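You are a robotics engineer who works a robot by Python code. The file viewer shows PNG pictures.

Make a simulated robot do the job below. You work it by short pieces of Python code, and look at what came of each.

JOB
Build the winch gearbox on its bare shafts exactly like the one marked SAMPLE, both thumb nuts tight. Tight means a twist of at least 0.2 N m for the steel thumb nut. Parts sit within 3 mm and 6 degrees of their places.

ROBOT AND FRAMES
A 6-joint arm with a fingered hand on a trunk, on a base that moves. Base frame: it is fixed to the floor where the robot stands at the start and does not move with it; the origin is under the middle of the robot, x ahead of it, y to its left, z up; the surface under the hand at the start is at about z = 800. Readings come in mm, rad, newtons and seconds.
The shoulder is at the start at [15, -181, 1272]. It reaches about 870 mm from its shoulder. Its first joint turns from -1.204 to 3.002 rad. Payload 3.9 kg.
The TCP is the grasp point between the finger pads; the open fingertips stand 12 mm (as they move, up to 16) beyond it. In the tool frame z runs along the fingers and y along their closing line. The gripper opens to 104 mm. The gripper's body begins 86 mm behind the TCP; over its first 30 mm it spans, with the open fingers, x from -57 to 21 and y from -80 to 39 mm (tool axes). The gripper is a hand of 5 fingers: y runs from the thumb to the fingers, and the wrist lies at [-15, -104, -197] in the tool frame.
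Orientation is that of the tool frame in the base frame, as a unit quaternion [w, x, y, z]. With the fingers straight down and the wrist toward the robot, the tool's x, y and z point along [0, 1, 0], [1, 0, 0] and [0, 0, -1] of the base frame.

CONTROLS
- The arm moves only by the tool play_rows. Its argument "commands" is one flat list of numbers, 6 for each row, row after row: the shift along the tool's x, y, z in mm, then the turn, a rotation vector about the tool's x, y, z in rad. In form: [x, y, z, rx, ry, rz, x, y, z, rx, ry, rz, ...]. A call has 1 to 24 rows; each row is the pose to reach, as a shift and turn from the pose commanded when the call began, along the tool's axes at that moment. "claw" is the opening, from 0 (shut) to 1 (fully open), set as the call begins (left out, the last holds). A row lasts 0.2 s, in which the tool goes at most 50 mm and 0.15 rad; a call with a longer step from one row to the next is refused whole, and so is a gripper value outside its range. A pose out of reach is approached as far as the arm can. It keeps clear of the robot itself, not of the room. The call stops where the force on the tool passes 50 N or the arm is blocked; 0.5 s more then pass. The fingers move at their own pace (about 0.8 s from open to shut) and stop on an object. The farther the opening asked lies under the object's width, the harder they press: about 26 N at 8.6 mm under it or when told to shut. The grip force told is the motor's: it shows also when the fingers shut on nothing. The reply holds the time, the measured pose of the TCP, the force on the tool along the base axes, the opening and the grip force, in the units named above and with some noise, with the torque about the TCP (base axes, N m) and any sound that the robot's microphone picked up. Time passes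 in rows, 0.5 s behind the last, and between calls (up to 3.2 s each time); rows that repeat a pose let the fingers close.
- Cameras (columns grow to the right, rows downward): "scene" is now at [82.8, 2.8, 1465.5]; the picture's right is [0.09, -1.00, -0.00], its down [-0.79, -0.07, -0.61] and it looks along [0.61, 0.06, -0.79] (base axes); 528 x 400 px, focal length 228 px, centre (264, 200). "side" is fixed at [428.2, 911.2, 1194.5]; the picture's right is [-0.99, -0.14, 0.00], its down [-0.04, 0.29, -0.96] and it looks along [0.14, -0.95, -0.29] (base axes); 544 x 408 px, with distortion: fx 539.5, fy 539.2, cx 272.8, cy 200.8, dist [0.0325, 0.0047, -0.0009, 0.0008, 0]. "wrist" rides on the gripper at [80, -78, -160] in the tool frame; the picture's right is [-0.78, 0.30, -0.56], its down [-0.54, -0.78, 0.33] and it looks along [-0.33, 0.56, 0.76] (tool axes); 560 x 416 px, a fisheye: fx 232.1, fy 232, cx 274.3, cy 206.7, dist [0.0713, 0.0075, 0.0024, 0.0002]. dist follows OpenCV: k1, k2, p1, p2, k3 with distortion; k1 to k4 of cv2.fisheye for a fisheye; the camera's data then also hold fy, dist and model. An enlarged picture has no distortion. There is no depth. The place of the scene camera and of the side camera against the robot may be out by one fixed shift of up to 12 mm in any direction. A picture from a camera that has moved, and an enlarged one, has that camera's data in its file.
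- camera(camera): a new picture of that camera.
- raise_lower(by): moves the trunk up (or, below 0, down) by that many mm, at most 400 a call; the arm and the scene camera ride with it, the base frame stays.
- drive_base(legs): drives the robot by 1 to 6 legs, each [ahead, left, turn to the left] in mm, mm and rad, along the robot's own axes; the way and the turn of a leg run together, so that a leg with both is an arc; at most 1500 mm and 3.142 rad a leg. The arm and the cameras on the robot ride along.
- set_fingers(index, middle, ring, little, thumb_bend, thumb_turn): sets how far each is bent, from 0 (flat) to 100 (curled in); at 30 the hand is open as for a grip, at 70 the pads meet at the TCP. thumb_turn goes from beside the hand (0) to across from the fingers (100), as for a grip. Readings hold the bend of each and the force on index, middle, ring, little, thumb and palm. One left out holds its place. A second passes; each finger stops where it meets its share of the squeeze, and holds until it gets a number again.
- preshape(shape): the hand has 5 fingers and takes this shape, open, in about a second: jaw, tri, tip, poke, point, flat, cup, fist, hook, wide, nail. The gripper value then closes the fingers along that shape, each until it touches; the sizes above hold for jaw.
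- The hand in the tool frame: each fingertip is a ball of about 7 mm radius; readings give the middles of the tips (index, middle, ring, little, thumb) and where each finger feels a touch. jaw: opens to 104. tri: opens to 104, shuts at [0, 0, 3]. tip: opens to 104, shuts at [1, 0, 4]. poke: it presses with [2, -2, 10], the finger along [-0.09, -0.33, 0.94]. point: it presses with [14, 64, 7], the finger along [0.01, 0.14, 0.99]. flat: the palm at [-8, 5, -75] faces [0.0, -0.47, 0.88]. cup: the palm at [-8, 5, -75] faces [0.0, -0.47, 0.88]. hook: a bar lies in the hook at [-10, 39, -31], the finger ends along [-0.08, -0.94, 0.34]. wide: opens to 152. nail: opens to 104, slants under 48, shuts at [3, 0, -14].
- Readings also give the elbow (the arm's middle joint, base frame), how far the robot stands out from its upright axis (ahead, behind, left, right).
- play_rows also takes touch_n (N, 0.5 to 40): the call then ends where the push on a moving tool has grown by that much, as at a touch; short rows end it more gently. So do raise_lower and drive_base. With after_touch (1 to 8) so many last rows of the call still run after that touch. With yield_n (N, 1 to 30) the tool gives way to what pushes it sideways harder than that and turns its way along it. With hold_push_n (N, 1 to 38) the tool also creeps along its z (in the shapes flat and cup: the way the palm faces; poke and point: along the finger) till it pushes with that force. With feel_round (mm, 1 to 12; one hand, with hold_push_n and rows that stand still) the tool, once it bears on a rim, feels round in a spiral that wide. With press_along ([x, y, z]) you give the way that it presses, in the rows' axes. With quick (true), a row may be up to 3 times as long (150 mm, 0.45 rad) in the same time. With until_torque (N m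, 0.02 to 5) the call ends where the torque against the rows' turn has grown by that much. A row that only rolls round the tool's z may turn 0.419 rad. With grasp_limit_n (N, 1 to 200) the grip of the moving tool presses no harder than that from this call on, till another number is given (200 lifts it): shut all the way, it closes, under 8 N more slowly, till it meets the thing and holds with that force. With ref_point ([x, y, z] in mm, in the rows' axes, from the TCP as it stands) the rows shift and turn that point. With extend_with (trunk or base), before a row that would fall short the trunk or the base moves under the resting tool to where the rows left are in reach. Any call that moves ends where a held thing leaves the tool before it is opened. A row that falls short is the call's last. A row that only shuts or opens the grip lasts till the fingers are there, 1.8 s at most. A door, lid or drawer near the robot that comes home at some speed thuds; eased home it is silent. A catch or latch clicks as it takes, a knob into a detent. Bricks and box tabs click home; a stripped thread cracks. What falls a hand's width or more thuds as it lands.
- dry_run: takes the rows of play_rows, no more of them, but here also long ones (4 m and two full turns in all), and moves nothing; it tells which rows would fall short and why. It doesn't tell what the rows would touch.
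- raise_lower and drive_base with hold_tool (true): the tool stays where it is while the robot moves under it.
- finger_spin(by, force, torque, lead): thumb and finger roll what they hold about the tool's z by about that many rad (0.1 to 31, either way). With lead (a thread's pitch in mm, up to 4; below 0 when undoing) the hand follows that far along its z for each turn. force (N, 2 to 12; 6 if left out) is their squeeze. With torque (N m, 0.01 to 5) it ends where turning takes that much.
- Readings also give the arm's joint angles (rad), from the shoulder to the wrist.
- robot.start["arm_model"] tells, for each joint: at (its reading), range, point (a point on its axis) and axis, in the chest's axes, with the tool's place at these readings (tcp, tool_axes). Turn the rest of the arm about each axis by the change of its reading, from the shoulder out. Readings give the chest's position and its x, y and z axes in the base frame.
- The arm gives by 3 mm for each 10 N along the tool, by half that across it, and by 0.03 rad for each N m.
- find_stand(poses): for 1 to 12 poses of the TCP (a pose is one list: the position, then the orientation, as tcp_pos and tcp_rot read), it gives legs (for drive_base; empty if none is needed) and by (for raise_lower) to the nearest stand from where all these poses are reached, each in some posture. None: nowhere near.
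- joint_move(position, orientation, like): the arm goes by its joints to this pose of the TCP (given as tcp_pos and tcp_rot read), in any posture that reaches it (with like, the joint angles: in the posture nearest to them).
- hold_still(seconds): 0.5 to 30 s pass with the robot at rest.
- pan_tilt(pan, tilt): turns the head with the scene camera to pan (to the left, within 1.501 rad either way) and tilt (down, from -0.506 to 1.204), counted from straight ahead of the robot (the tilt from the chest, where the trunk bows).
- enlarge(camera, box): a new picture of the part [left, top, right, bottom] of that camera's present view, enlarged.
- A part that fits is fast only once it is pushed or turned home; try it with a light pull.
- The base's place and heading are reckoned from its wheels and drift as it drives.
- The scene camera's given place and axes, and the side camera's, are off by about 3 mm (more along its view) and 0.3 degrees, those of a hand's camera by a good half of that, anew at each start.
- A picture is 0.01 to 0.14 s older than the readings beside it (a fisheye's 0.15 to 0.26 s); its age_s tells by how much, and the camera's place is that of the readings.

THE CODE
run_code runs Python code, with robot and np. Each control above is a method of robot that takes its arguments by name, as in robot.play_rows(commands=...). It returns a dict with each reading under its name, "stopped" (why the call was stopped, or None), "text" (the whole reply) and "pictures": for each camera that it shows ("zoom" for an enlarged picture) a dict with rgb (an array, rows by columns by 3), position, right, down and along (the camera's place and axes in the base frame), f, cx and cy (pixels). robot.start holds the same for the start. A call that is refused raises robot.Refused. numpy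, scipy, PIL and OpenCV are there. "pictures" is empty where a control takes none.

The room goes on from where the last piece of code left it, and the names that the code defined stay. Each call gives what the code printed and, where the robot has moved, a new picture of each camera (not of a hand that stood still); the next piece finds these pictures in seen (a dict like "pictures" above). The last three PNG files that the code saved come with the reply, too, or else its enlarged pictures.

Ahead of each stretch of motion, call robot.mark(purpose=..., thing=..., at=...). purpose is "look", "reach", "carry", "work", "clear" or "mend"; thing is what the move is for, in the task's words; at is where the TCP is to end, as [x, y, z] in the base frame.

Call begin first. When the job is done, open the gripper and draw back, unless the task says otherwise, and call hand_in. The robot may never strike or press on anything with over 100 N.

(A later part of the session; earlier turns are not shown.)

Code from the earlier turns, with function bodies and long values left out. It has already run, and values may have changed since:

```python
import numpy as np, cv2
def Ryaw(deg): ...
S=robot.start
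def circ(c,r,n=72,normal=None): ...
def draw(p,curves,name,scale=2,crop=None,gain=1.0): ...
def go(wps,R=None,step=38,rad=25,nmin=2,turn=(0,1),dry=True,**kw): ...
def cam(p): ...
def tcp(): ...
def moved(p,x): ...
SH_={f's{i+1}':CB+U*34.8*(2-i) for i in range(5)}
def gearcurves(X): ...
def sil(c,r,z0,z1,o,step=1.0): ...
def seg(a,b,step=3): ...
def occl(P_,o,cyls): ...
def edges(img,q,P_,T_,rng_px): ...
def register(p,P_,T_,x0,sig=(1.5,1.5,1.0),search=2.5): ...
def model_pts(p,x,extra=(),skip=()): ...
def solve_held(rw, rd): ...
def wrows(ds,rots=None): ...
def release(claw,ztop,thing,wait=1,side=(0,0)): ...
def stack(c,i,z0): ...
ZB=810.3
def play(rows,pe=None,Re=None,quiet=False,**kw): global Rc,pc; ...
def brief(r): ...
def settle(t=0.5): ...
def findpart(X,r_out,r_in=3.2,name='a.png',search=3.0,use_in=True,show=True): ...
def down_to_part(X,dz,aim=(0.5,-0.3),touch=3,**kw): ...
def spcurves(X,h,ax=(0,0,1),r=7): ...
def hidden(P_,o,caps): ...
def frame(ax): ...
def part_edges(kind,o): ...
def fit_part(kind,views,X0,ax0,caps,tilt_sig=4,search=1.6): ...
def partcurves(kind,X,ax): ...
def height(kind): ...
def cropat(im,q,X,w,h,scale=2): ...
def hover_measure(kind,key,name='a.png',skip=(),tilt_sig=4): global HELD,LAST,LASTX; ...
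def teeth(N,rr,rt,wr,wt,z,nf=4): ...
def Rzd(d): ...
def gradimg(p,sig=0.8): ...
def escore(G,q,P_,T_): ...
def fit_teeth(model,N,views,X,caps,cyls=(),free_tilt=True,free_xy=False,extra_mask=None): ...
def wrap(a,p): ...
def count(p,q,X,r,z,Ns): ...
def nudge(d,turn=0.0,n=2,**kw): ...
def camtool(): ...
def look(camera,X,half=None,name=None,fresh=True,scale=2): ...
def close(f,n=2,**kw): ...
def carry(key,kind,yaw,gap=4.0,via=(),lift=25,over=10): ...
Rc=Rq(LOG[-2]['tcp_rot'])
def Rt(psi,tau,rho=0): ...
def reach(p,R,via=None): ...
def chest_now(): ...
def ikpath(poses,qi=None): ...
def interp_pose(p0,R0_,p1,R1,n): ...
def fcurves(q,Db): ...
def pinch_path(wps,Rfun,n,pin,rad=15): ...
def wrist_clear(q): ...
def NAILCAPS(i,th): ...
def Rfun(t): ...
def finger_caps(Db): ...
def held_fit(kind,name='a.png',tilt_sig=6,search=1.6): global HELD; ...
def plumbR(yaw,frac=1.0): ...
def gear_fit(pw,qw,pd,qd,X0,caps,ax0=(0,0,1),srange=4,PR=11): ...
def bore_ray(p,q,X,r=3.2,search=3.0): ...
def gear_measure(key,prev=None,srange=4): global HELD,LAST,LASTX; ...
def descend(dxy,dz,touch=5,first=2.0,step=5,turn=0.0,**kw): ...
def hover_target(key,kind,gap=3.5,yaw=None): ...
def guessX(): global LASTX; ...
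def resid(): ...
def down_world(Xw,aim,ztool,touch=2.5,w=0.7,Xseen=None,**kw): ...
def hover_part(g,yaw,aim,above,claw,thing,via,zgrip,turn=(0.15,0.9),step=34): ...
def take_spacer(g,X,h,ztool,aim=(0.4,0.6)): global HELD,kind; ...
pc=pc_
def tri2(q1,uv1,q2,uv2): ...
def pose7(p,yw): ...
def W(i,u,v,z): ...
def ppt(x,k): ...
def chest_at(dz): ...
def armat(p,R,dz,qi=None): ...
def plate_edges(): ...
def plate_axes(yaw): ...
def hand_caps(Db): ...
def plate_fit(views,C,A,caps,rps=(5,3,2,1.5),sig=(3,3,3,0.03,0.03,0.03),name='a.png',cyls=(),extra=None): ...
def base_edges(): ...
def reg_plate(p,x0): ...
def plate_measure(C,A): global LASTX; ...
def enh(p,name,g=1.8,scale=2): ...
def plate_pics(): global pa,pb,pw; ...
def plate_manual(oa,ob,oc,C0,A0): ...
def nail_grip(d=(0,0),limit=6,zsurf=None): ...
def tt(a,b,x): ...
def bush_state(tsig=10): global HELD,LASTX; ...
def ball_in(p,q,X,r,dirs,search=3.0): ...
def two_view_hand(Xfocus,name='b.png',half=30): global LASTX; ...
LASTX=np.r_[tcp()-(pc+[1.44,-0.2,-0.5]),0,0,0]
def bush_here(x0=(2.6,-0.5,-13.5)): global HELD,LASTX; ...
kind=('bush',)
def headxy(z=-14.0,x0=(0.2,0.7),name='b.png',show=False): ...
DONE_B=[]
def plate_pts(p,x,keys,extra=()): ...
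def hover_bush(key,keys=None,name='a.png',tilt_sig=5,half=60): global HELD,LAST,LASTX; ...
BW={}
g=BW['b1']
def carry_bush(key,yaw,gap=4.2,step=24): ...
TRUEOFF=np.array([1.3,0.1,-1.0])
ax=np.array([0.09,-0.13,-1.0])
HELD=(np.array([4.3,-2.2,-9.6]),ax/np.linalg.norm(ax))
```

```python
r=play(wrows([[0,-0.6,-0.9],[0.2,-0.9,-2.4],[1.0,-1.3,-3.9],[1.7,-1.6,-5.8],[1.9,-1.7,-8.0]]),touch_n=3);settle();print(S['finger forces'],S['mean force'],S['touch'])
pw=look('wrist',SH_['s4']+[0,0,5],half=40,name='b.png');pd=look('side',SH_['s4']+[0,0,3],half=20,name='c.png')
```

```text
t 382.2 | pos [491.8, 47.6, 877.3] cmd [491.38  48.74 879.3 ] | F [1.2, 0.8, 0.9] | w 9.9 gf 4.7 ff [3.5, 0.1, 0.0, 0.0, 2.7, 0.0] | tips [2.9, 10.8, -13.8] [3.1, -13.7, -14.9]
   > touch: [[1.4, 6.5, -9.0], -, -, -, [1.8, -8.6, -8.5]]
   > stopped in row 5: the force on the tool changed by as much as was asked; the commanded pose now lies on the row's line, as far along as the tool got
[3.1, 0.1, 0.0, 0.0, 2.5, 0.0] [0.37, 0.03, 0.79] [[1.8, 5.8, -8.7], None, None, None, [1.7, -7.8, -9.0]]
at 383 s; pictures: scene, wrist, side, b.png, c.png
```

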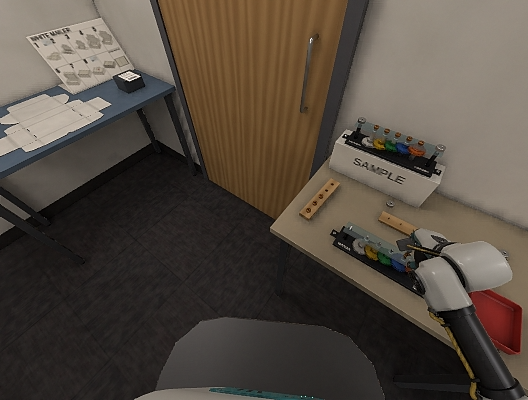

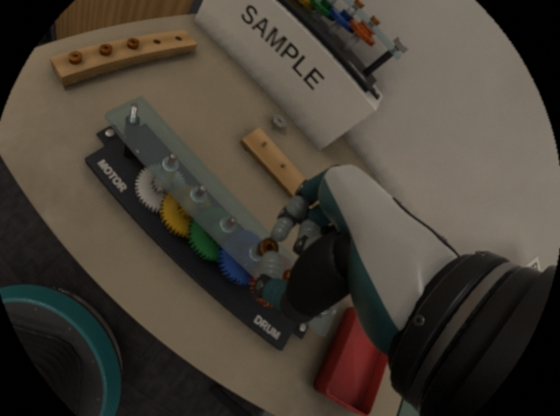

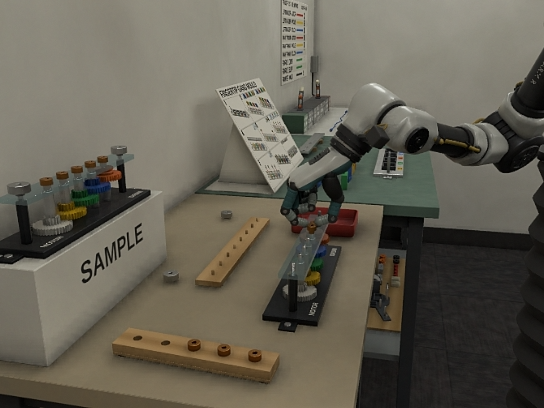

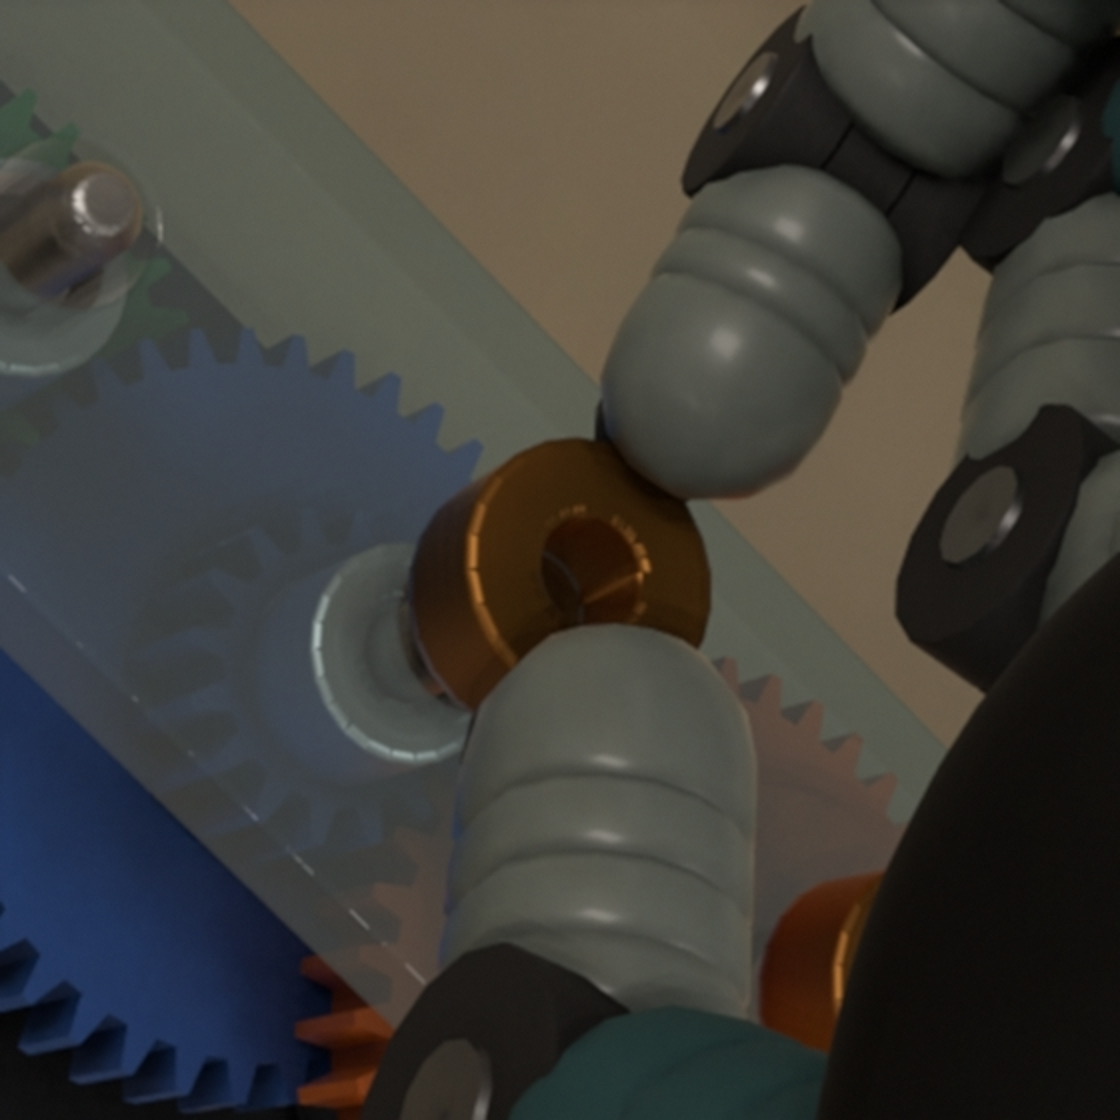

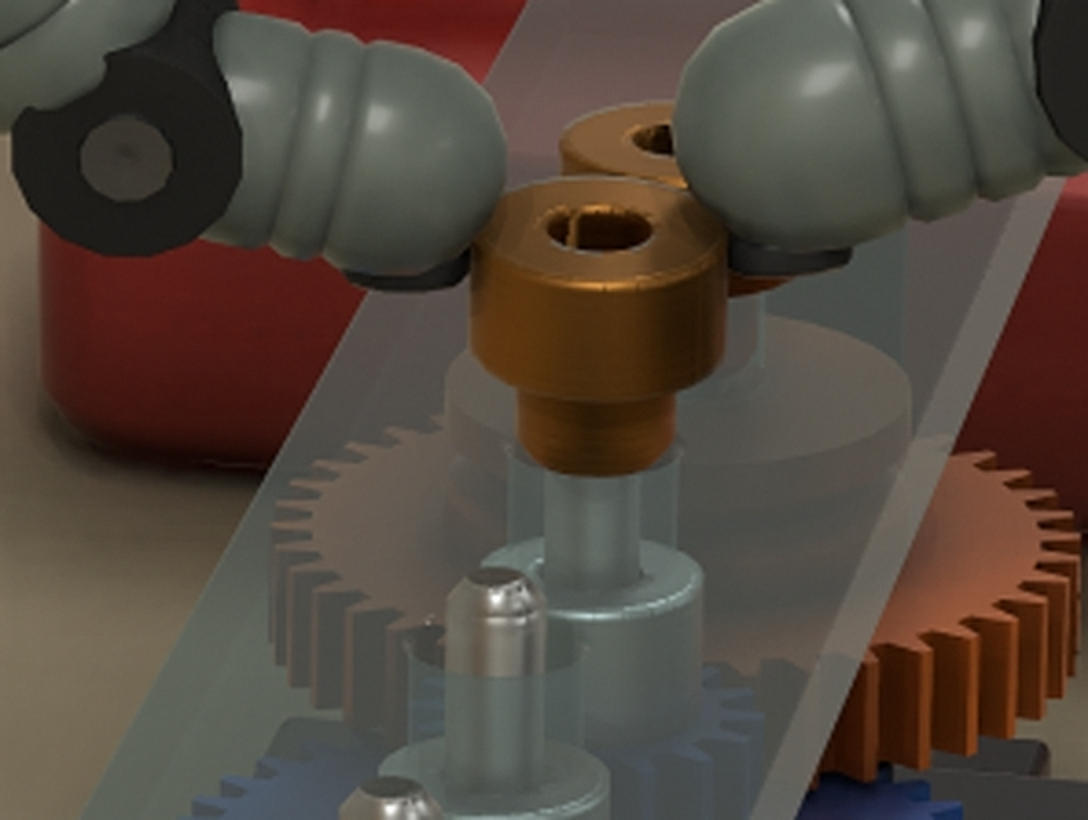

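```python
r=play(wrows([[0.2,-0.1,-1.5],[0.25,-0.1,-3.5],[0.25,-0.1,-5.2],[0.25,-0.1,-6.6]]),touch_n=5);settle();print(S['finger forces'],S['mean force'],S['touch'])
def seatpic(key,name='c.png'):
    pd=look('side',SH_[key],half=25)
    draw(cam(pd),[circ(SH_[key]*[1,1,0]+[0,0,ZB+70.8],8,50),(circ(SH_[key]*[1,1,0]+[0,0,ZB+62.8],8,50),(255,255,0))],name,gain=1.3)
seatpic('s4')
```

```text
t 384.1 | pos [491.9, 46.8, 876.2] cmd [491.52  48.67 878.26] | F [0.4, -0.6, -0.7] | w 8.8 gf 5.3 ff [4.7, 0.1, 0.0, 0.0, 4.7, 0.0] | tips [3.0, 11.0, -13.2] [3.1, -13.7, -14.9]
   > touch: [[3.1, 5.8, -7.9], -, -, -, [3.3, -8.8, -8.4]]
   > stopped in row 4: the force on the tool changed by as much as was asked; the commanded pose now lies on the row's line, as far along as the tool got
[4.6, 0.1, 0.0, 0.0, 4.3, 0.0] [0.21, -0.24, -0.17] [[3.2, 6.0, -7.3], None, None, None, [4.1, -8.7, -8.1]]
at 385 s; pictures: scene, wrist, side, c.png
```

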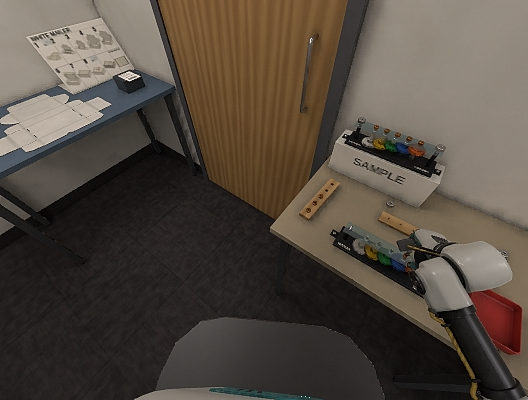

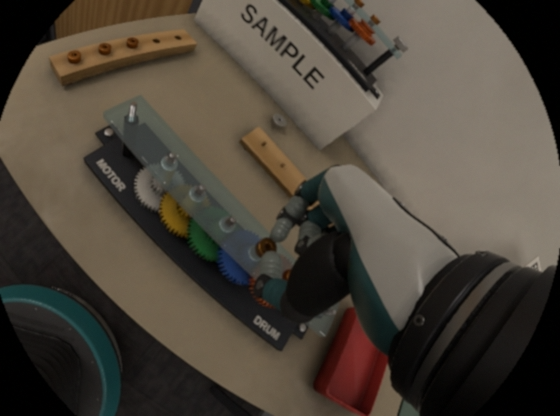

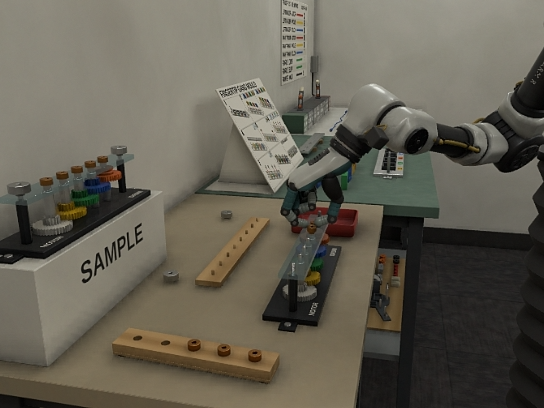

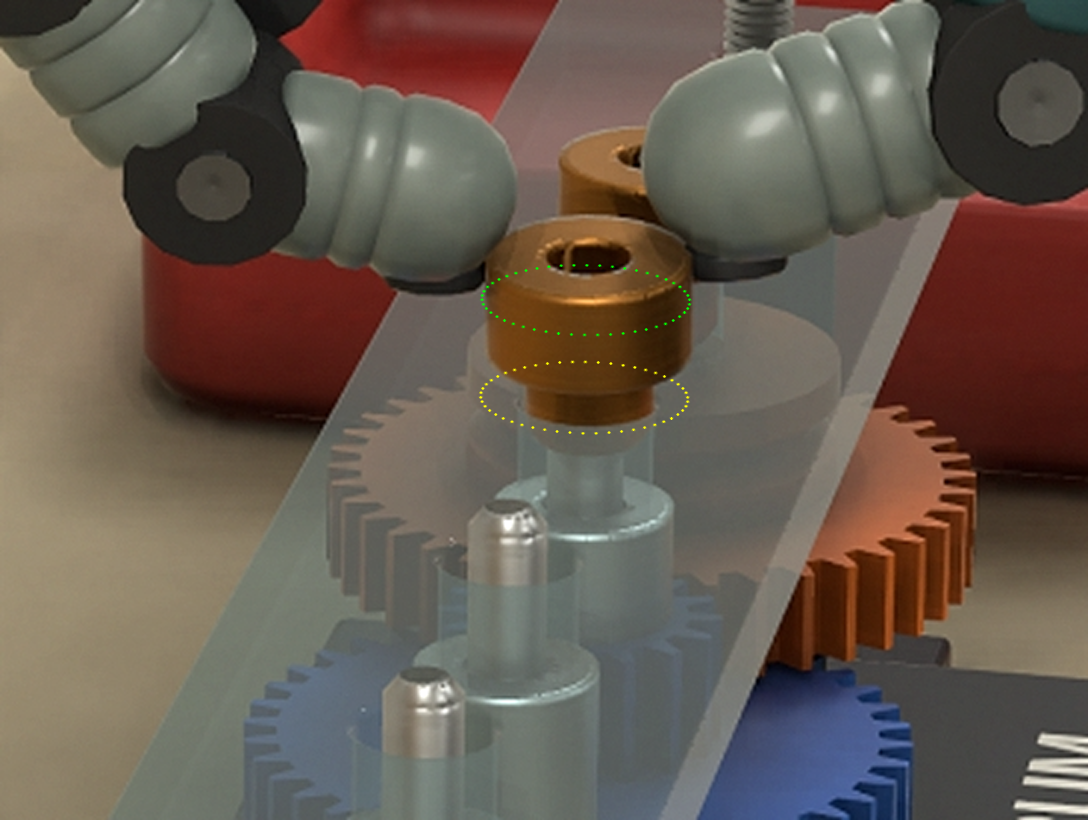

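```python
DONE_B.append('s4')
r=release(0.21,893,'bronze bushing',wait=2,side=(2,3))
seatpic('s4')
for yw in (36,40,44,50): 
    R=Ryaw(yw);print(yw,reach(BW['b2']-[0,0,15],R,via=(np.array([600,300,880.]),R)),[np.round(R.T@(BW[k]-BW['b2']),0)[:2] for k in ('b3','b4')])
```

```text
t 386.4 | pos [493.1, 50.2, 890.3] cmd [493.52  51.67 893.  ] | F [0.2, -0.5, 0.3] | w 22.1 gf 0.0 ff [0.1, 0.0, 0.0, 0.0, 0.1, 0.1] | tips [2.4, 19.3, -13.8] [2.9, -18.6, -15.1]
36 ok [array([ 28., -28.]), array([ 57., -56.])]
40 ok [array([ 30., -26.]), array([ 61., -52.])]
44 ok [array([ 32., -24.]), array([ 64., -48.])]
50 ok [array([ 34., -20.]), array([ 69., -41.])]
at 386 s; pictures: scene, wrist, side, c.png
```

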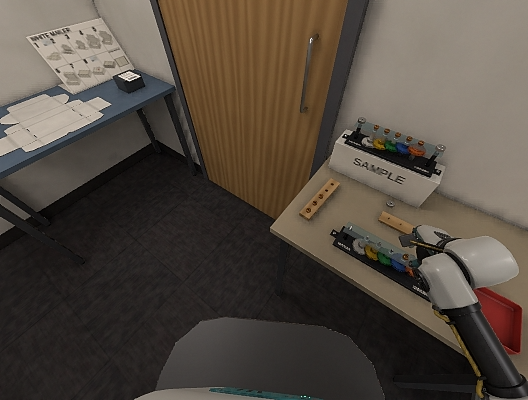

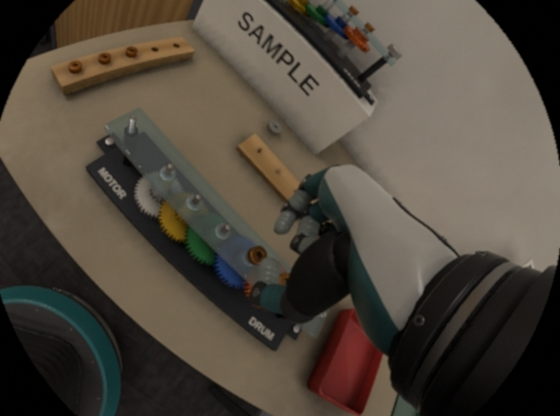

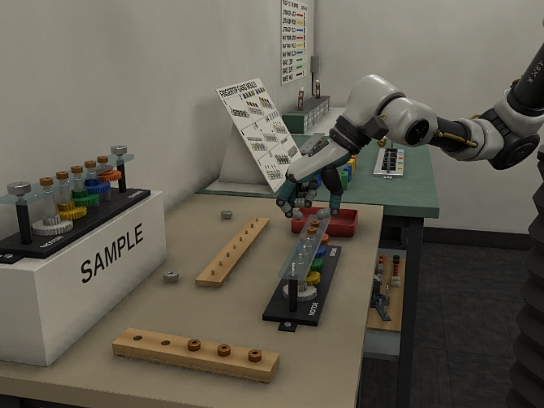

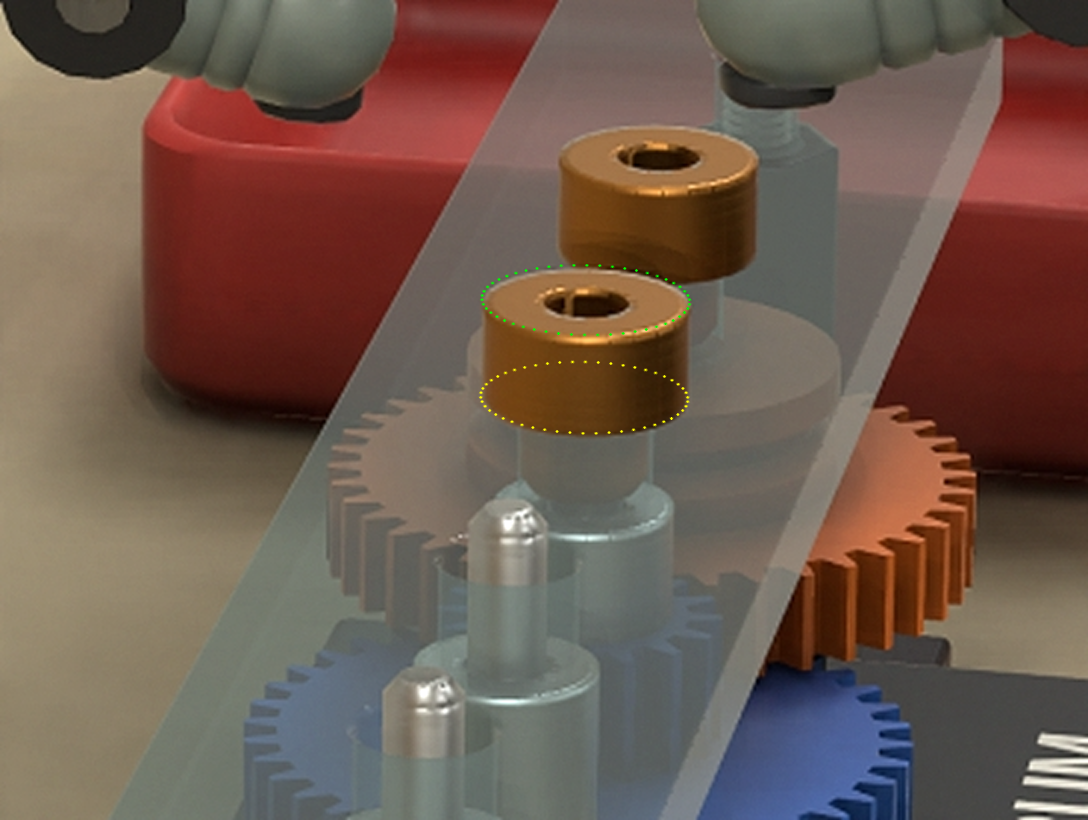

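```python
for k in ('b2','b3','b4'):
    for yw in (36,40,46,52,60,66,72):
        R=Ryaw(yw);t=BW[k]-R@np.array([2.8,0,-14])
        try: wc=wrist_clear(t,R)
        except Exception as e: wc=str(e)
        print(k,yw,reach(t,R,via=(np.array([600,300,880.]),R)),wc)
```

```text
b2 36 ok wrist_clear() takes 1 positional argument but 2 were given
b2 40 ok wrist_clear() takes 1 positional argument but 2 were given
b2 46 ok wrist_clear() takes 1 positional argument but 2 were given
b2 52 ok wrist_clear() takes 1 positional argument but 2 were given
b2 60 ok wrist_clear() takes 1 positional argument but 2 were given
b2 66 ok wrist_clear() takes 1 positional argument but 2 were given
b2 72 ok wrist_clear() takes 1 positional argument but 2 were given
b3 36 ok wrist_clear() takes 1 positional argument but 2 were given
b3 40 ok wrist_clear() takes 1 positional argument but 2 were given
b3 46 ok wrist_clear() takes 1 positional argument but 2 were given
b3 52 ok wrist_clear() takes 1 positional argument but 2 were given
b3 60 ok wrist_clear() takes 1 positional argument but 2 were given
b3 66 ok wrist_clear() takes 1 positional argument but 2 were given
b3 72 ok wrist_clear() takes 1 positional argument but 2 were given
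b4 36 row 2: the arm would meet the robot's body; short by 51.0 mm and 0.0 r wrist_clear() takes 1 positional argument but 2 were given
b4 40 row 2: the arm would meet the robot's body; short by 42.0 mm and 0.0 r wrist_clear() takes 1 positional argument but 2 were given
b4 46 row 2: the arm would meet the robot's body; short by 27.0 mm and 0.0 r wrist_clear() takes 1 positional argument but 2 were given
b4 52 row 2: the arm would meet the robot's body; short by 12.0 mm and 0.0 r wrist_clear() takes 1 positional argument but 2 were given
b4 60 ok wrist_clear() takes 1 positional argument but 2 were given
b4 66 ok wrist_clear() takes 1 positional argument but 2 were given
b4 72 ok wrist_clear() takes 1 positional argument but 2 were given
at 386 s; pictures: scene, wrist, side
```

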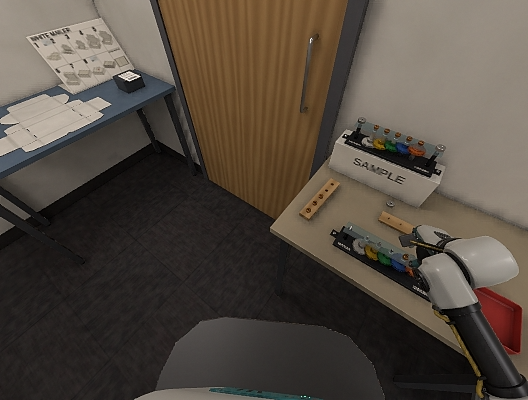

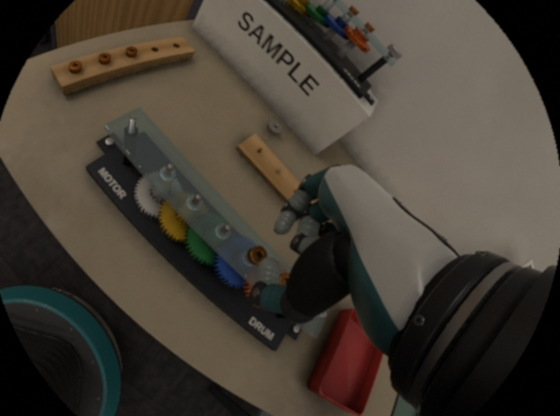

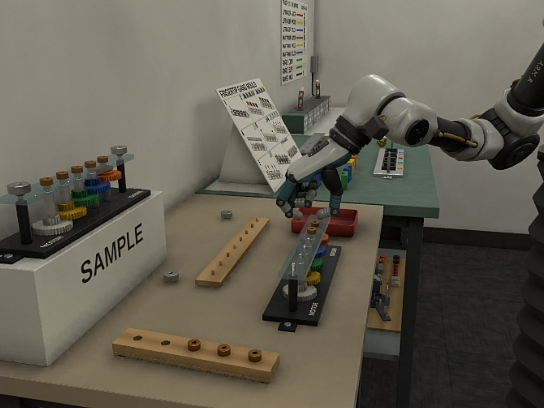

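```python
def to_bush(k,yaw):
    global TRUEOFF,g
    TRUEOFF=np.array([1.05,0.15,-0.8]);g=BW[k]
    d=g[:2]-pc[:2];d/=np.linalg.norm(d)
    r=hover_part(g,yaw,(2.8,-0.3),-1.0,0.21,'bronze bushing',[[pc[0]+d[0]*45+10,pc[1]+d[1]*45,906],[g[0]-d[0]*60,g[1]-d[1]*60,885]],-14,step=38)
    if r is None: return
    return see_bush()
def see_bush():
    guessX();two_view_hand(tcp()+[0,0,8],name='a.png')
    X=findpart(g+LASTX[:3],7.8,r_in=3.3,name='b.png');print('world by sight',X-LASTX[:3],'map',g);return X
X=to_bush('b2',40)
```

```text
t 390.1 | pos [617.3, 334.7, 822.6] cmd [615.32 335.58 826.4 ] | F [0.2, 0.7, 0.0] | w 22.3 gf 0.0 ff [0.0, 0.0, 0.0, 0.1, 0.0, 0.0] | tips [2.4, 19.3, -13.8] [2.9, -18.6, -15.1]
balls in tool [array([  2.2 ,  17.74, -12.81]), array([  2.63, -19.67, -14.5 ])] true-cmd [ 1.34  1.02 -1.95] res 0.06
part [614.27 336.11 824.85] in tool [ 2.95 -1.35 -2.17] score 3.09
world by sight [613.73 338.01 826.6 ] map [614.34 337.68 826.6 ]
at 391 s; pictures: scene, wrist, side, a.png, b.png
```

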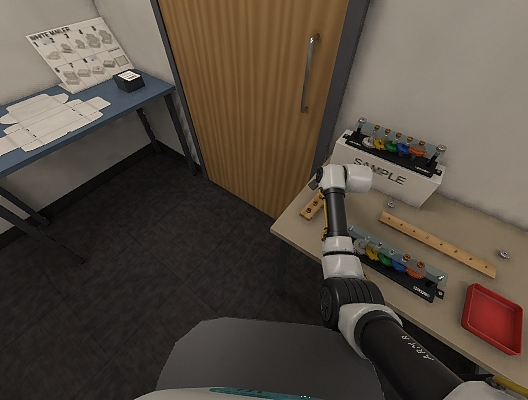

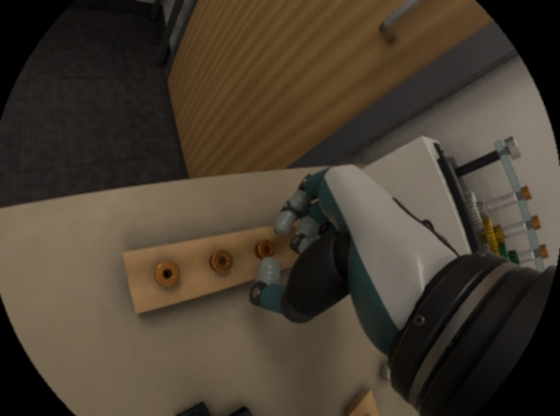

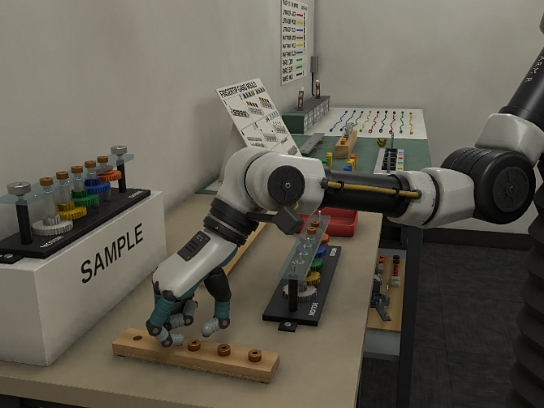

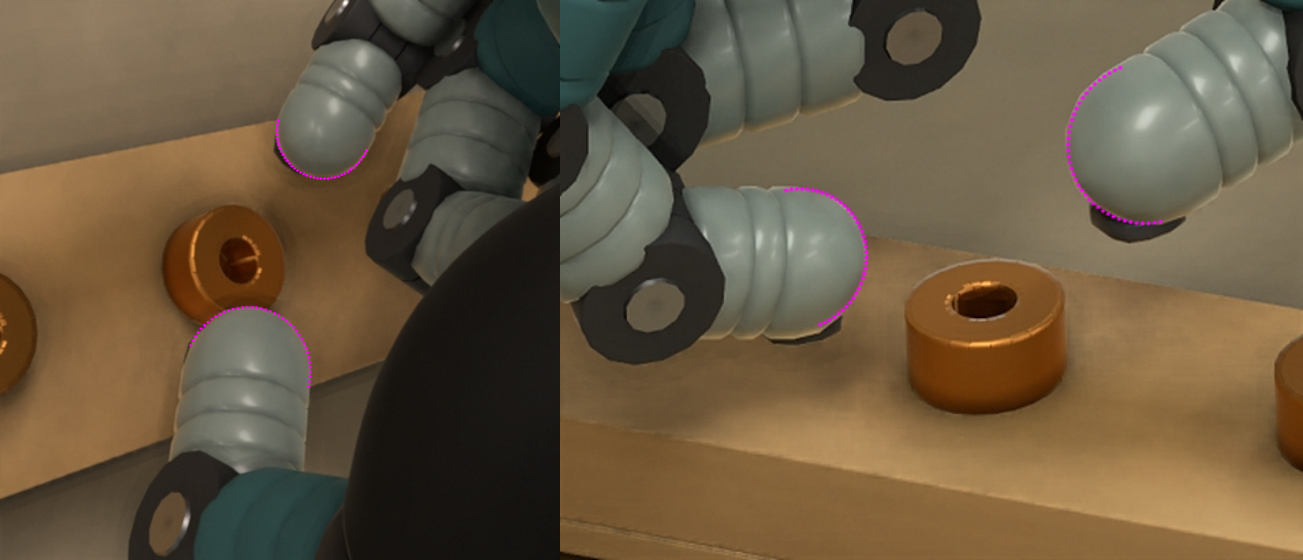

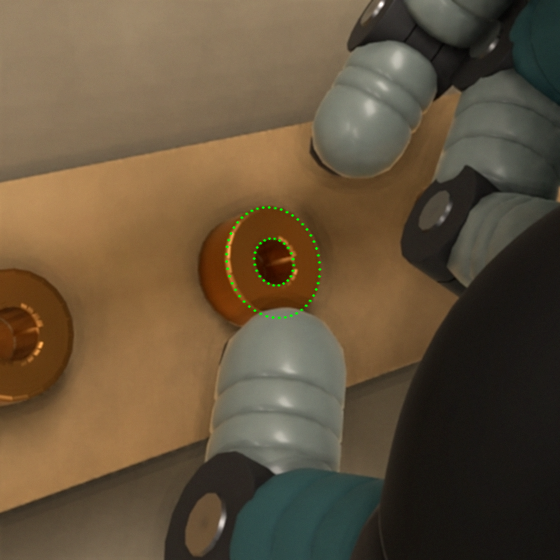

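```python
dw=Rc@np.array([0.6,-0.1,0])
r=descend(dw[:2],pc[2]-813.1,touch=2.5,first=1.5,step=3.5);settle();print(S['finger forces'],S['mean force'],S['touch'])
X=see_bush()
```

```text
t 393.1 | pos [615.1, 335.0, 810.0] cmd [614.86 335.97 813.7 ] | F [-0.3, -0.1, 0.8] | w 22.0 gf 0.0 ff [0.8, 0.1, 0.0, 0.1, 0.1, 0.0] | tips [2.7, 18.2, -13.7] [2.9, -18.6, -15.1]
   > touch: [[6.0, 14.3, -7.1], -, -, -, -]
   > stopped in row 6: the force on the tool changed by as much as was asked; the commanded pose now lies on the row's line, as far along as the tool got
[0.6, 0.1, 0.1, 0.0, 0.0, 0.0] [0.04, 0.18, 1.03] [[5.7, 14.5, -6.0], None, None, None, None]
balls in tool [array([  2.23,  17.06, -12.86]), array([  2.65, -19.68, -14.53])] true-cmd [ 0.79  0.22 -0.95] res 0.06
part [613.46 336.56 823.95] in tool [  2.19  -0.24 -13.86] score 3.16
world by sight [614.01 337.75 826.6 ] map [614.34 337.68 826.6 ]
at 394 s; pictures: scene, wrist, side, a.png, b.png
```

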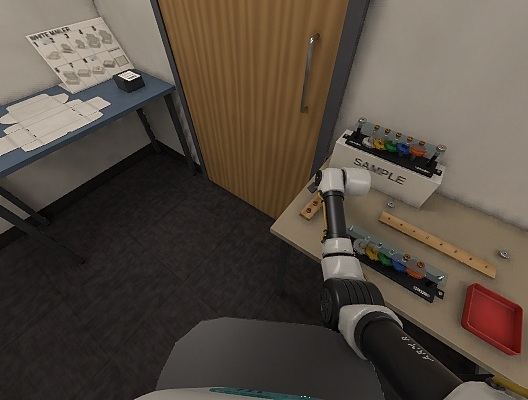

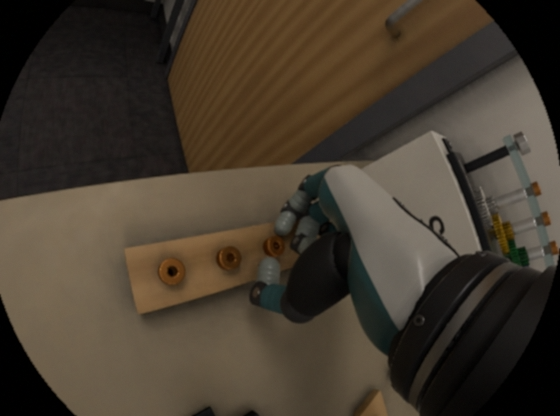

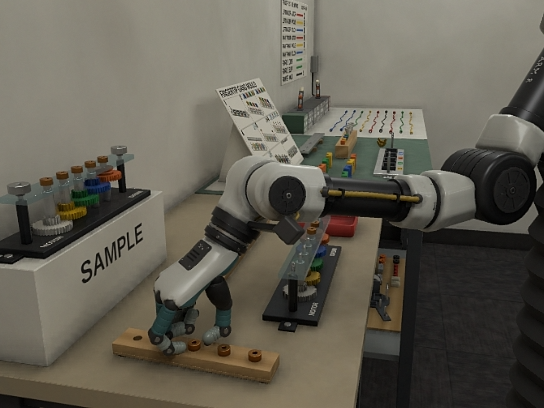

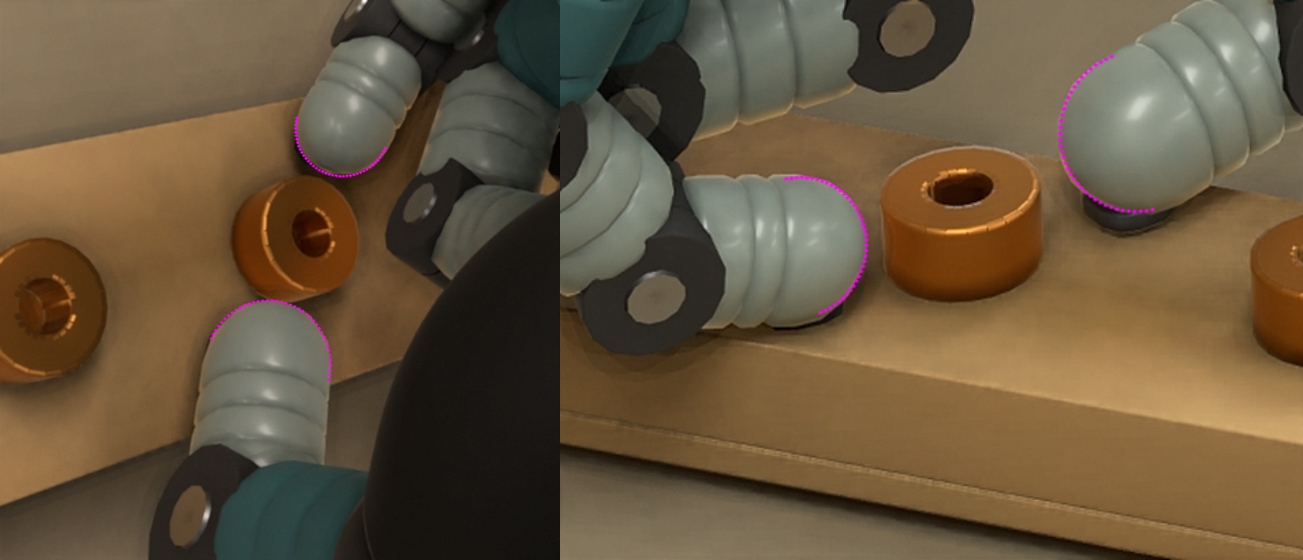

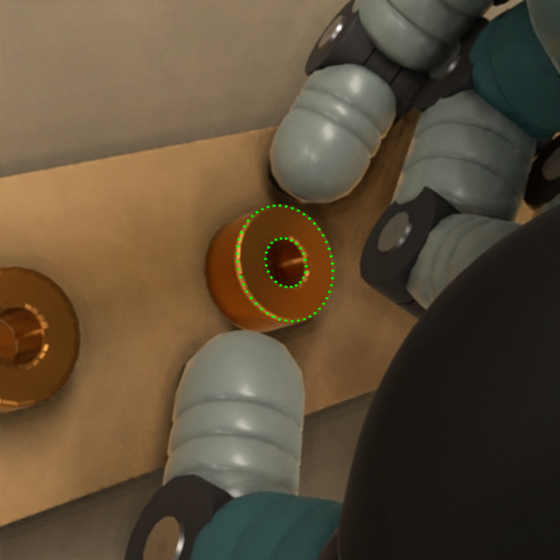

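```python
r=play([[-0.15,0,0.2,0,0,0]]*3,claw=0,grasp_limit_n=2.6)
if min(S['finger forces'][0],S['finger forces'][4])<0.8:
    settle(0.6);print(S['finger forces'],S['width'],S['gripper_force'],S['touch'])
a=headxy(-13.9,(2.5,0),show=True)
```

```text
t 395.2 | pos [615.1, 335.2, 810.2] cmd [614.95 335.86 813.5 ] | F [0.3, 0.0, -0.2] | w 11.8 gf 3.1 ff [2.2, 0.1, 0.0, 0.0, 2.2, 0.0] | tips [3.1, 12.5, -13.9] [2.9, -15.3, -14.3]
   > mean force: [0.14, 0.3, 0.58]
   > touch: [[1.6, 7.7, -11.7], -, -, -, [2.9, -8.4, -14.1]]
part [612.86 335.58 824.09] in tool [  1.67  -1.45 -13.9 ] score 3.05
at 395 s; pictures: scene, wrist, side, b.png
```

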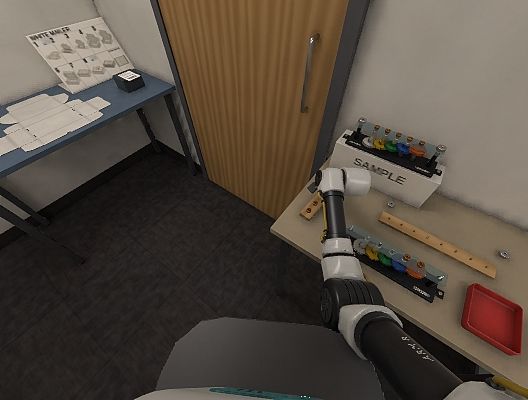

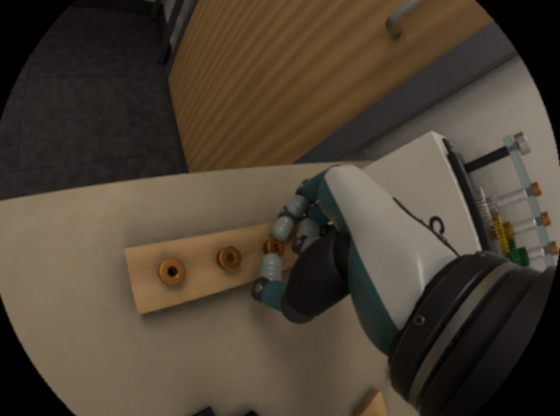

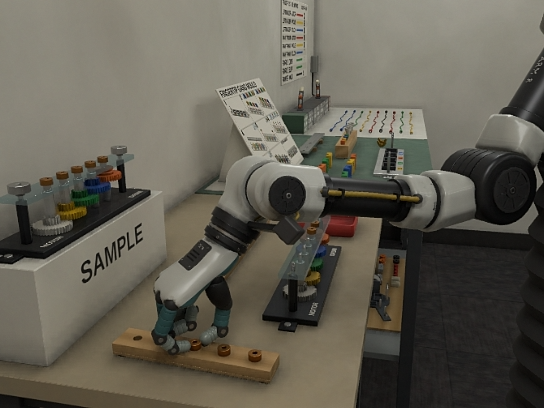

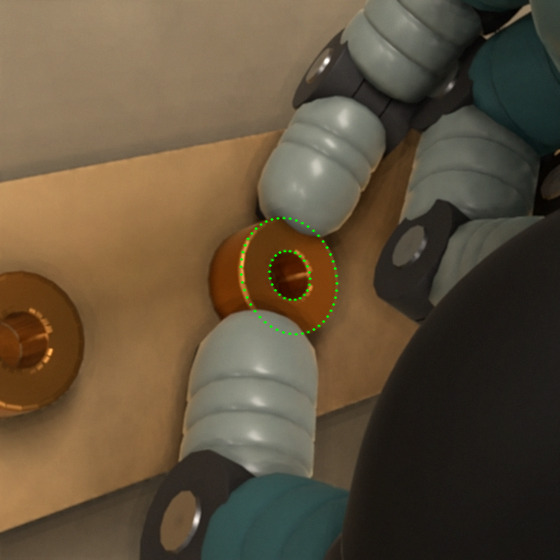

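```python
robot.mark(purpose='carry',thing='bronze bushing',at=[float(SH_['s3'][0]),float(SH_['s3'][1]),868.0])
r=play(wrows([[0,0,z] for z in (1.5,4,9,15,20)]))
settle();print(S['finger forces'],S['touch'],S['fingertips'][0],S['fingertips'][4],S['width'],S['gripper_force'])
guessX();two_view_hand(tcp()+[0,0,12],name='b.png')
HELD=(np.array([1.7,-1.4,-13.9]),np.array([0,0,-1.]))
bush_state()
```

```text
t 396.5 | pos [613.6, 333.8, 830.8] cmd [614.95 335.86 833.5 ] | F [0.6, -0.2, -0.3] | w 10.6 gf 2.6 ff [2.4, 0.0, 0.1, 0.1, 2.3, 0.0] | tips [3.5, 12.9, -13.3] [2.9, -15.3, -14.3]
   > touch: [[1.8, 5.9, -11.3], -, -, -, [3.5, -9.0, -13.1]]
[2.4, 0.1, 0.0, 0.1, 2.3, 0.1] [[2.0, 6.3, -13.1], None, None, None, [3.4, -9.2, -12.9]] [3.5, 12.9, -13.3] [2.9, -15.3, -14.3] 10.6 2.9
balls in tool [array([  1.58,  11.83, -12.88]), array([  2.34, -15.47, -14.61])] true-cmd [-1.02 -0.29 -1.36] res 0.35
slide 1.10 inl ['0.37/91', '0.54/122'] | tilt deg [-0.73 -1.01] | in tool [  2.17  -1.8  -13.05] [-0.52 -1.12]
head centre in tool [ 2.21 -1.73 -9.05] bottom [ 2.31 -1.51  1.95] tilt 1.230324107637423
at 397 s; pictures: scene, wrist, side, b.png, a.png
```

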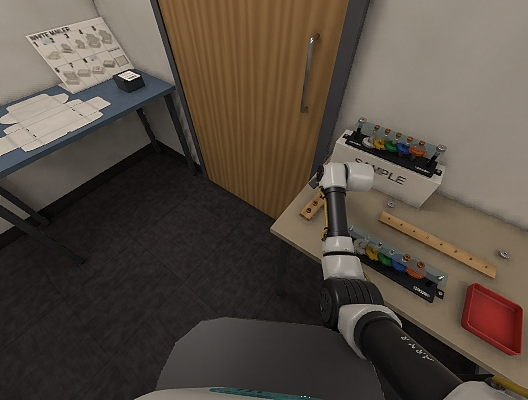

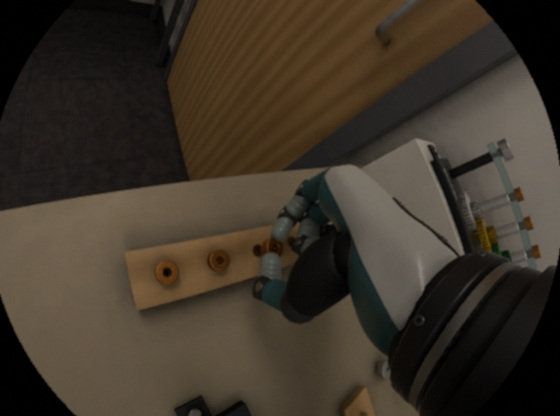

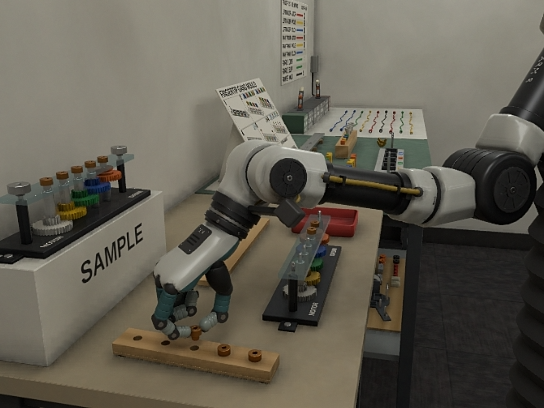

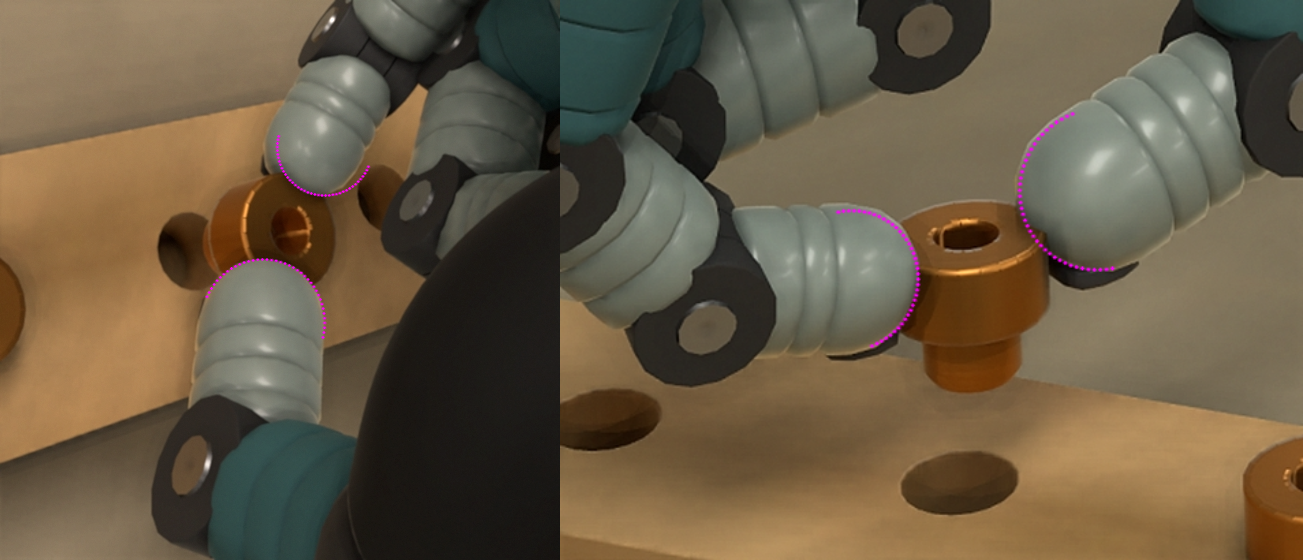

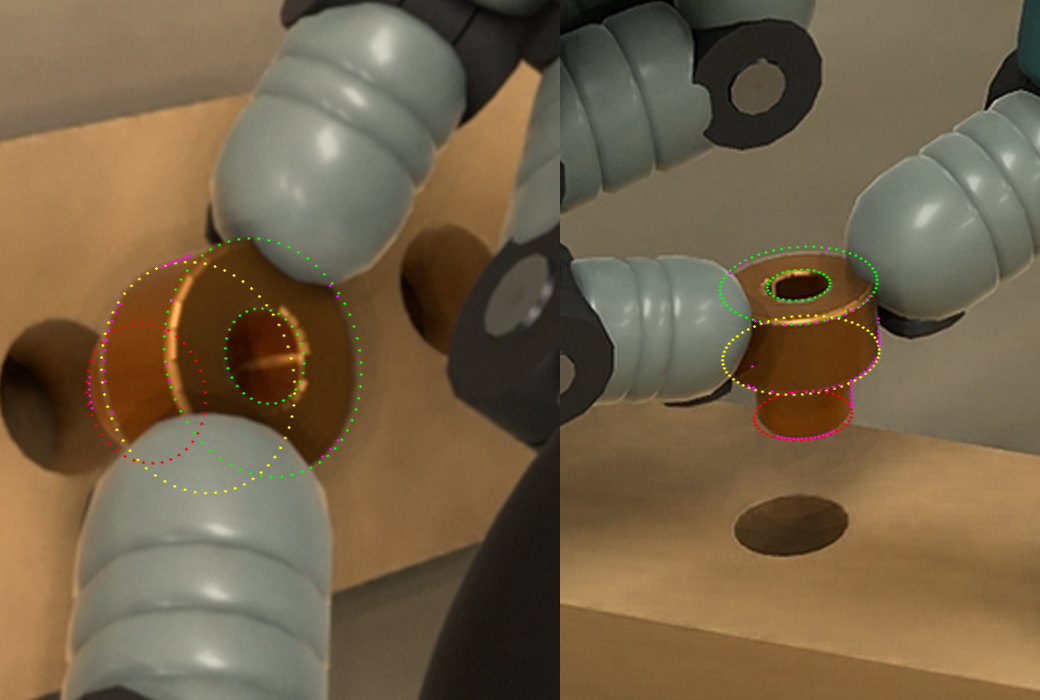

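```python
TRUEOFF=np.array([1.35,0.3,-1.5])
r=carry_bush('s3',12,gap=6.0,step=27)
print(S['touch'],S['width'])
a=headxy(-13.0,(2.2,-1.8))
off=hover_bush('s3',tilt_sig=8);print(np.degrees(np.arcsin(HELD[1][:2])))
```

```text
t 401.0 | pos [494.9, 85.6, 885.1] cmd [493.66  85.41 886.6 ] | F [0.6, -0.1, -1.0] | w 10.6 gf 2.7 ff [2.4, 0.1, 0.1, 0.1, 2.3, 0.0] | tips [3.5, 12.9, -13.3] [2.9, -15.3, -14.3]
   > touch: [[2.0, 5.9, -11.8], -, -, -, [4.7, -8.8, -13.0]]
[2.3, 0.1, 0.1, 0.0, 2.2, 0.0] [-0.31 -0.21  0.    0.    0.    0.  ]
[[2.4, 6.7, -12.1], None, None, None, [3.5, -9.2, -12.7]] 10.6
part [492.5   87.36 898.09] in tool [  2.27  -1.69 -13.  ] score 2.54
reg [-1.34  0.21  0.57] true-cmd [ 2.38 -0.11 -2.07] inl 0.38/271 | slide [ 0.2  -0.14  0.18] inl ['0.59/94', '0.58/130'] | tilt deg [-1.04 -2.2 ] | in tool [  2.57  -2.3  -13.67]
bottom off shaft [0.2  0.38 5.87] top off [-0.07 -0.2  20.85]
[-1.96 -1.16]
at 401 s; pictures: scene, wrist, side, a.png
```

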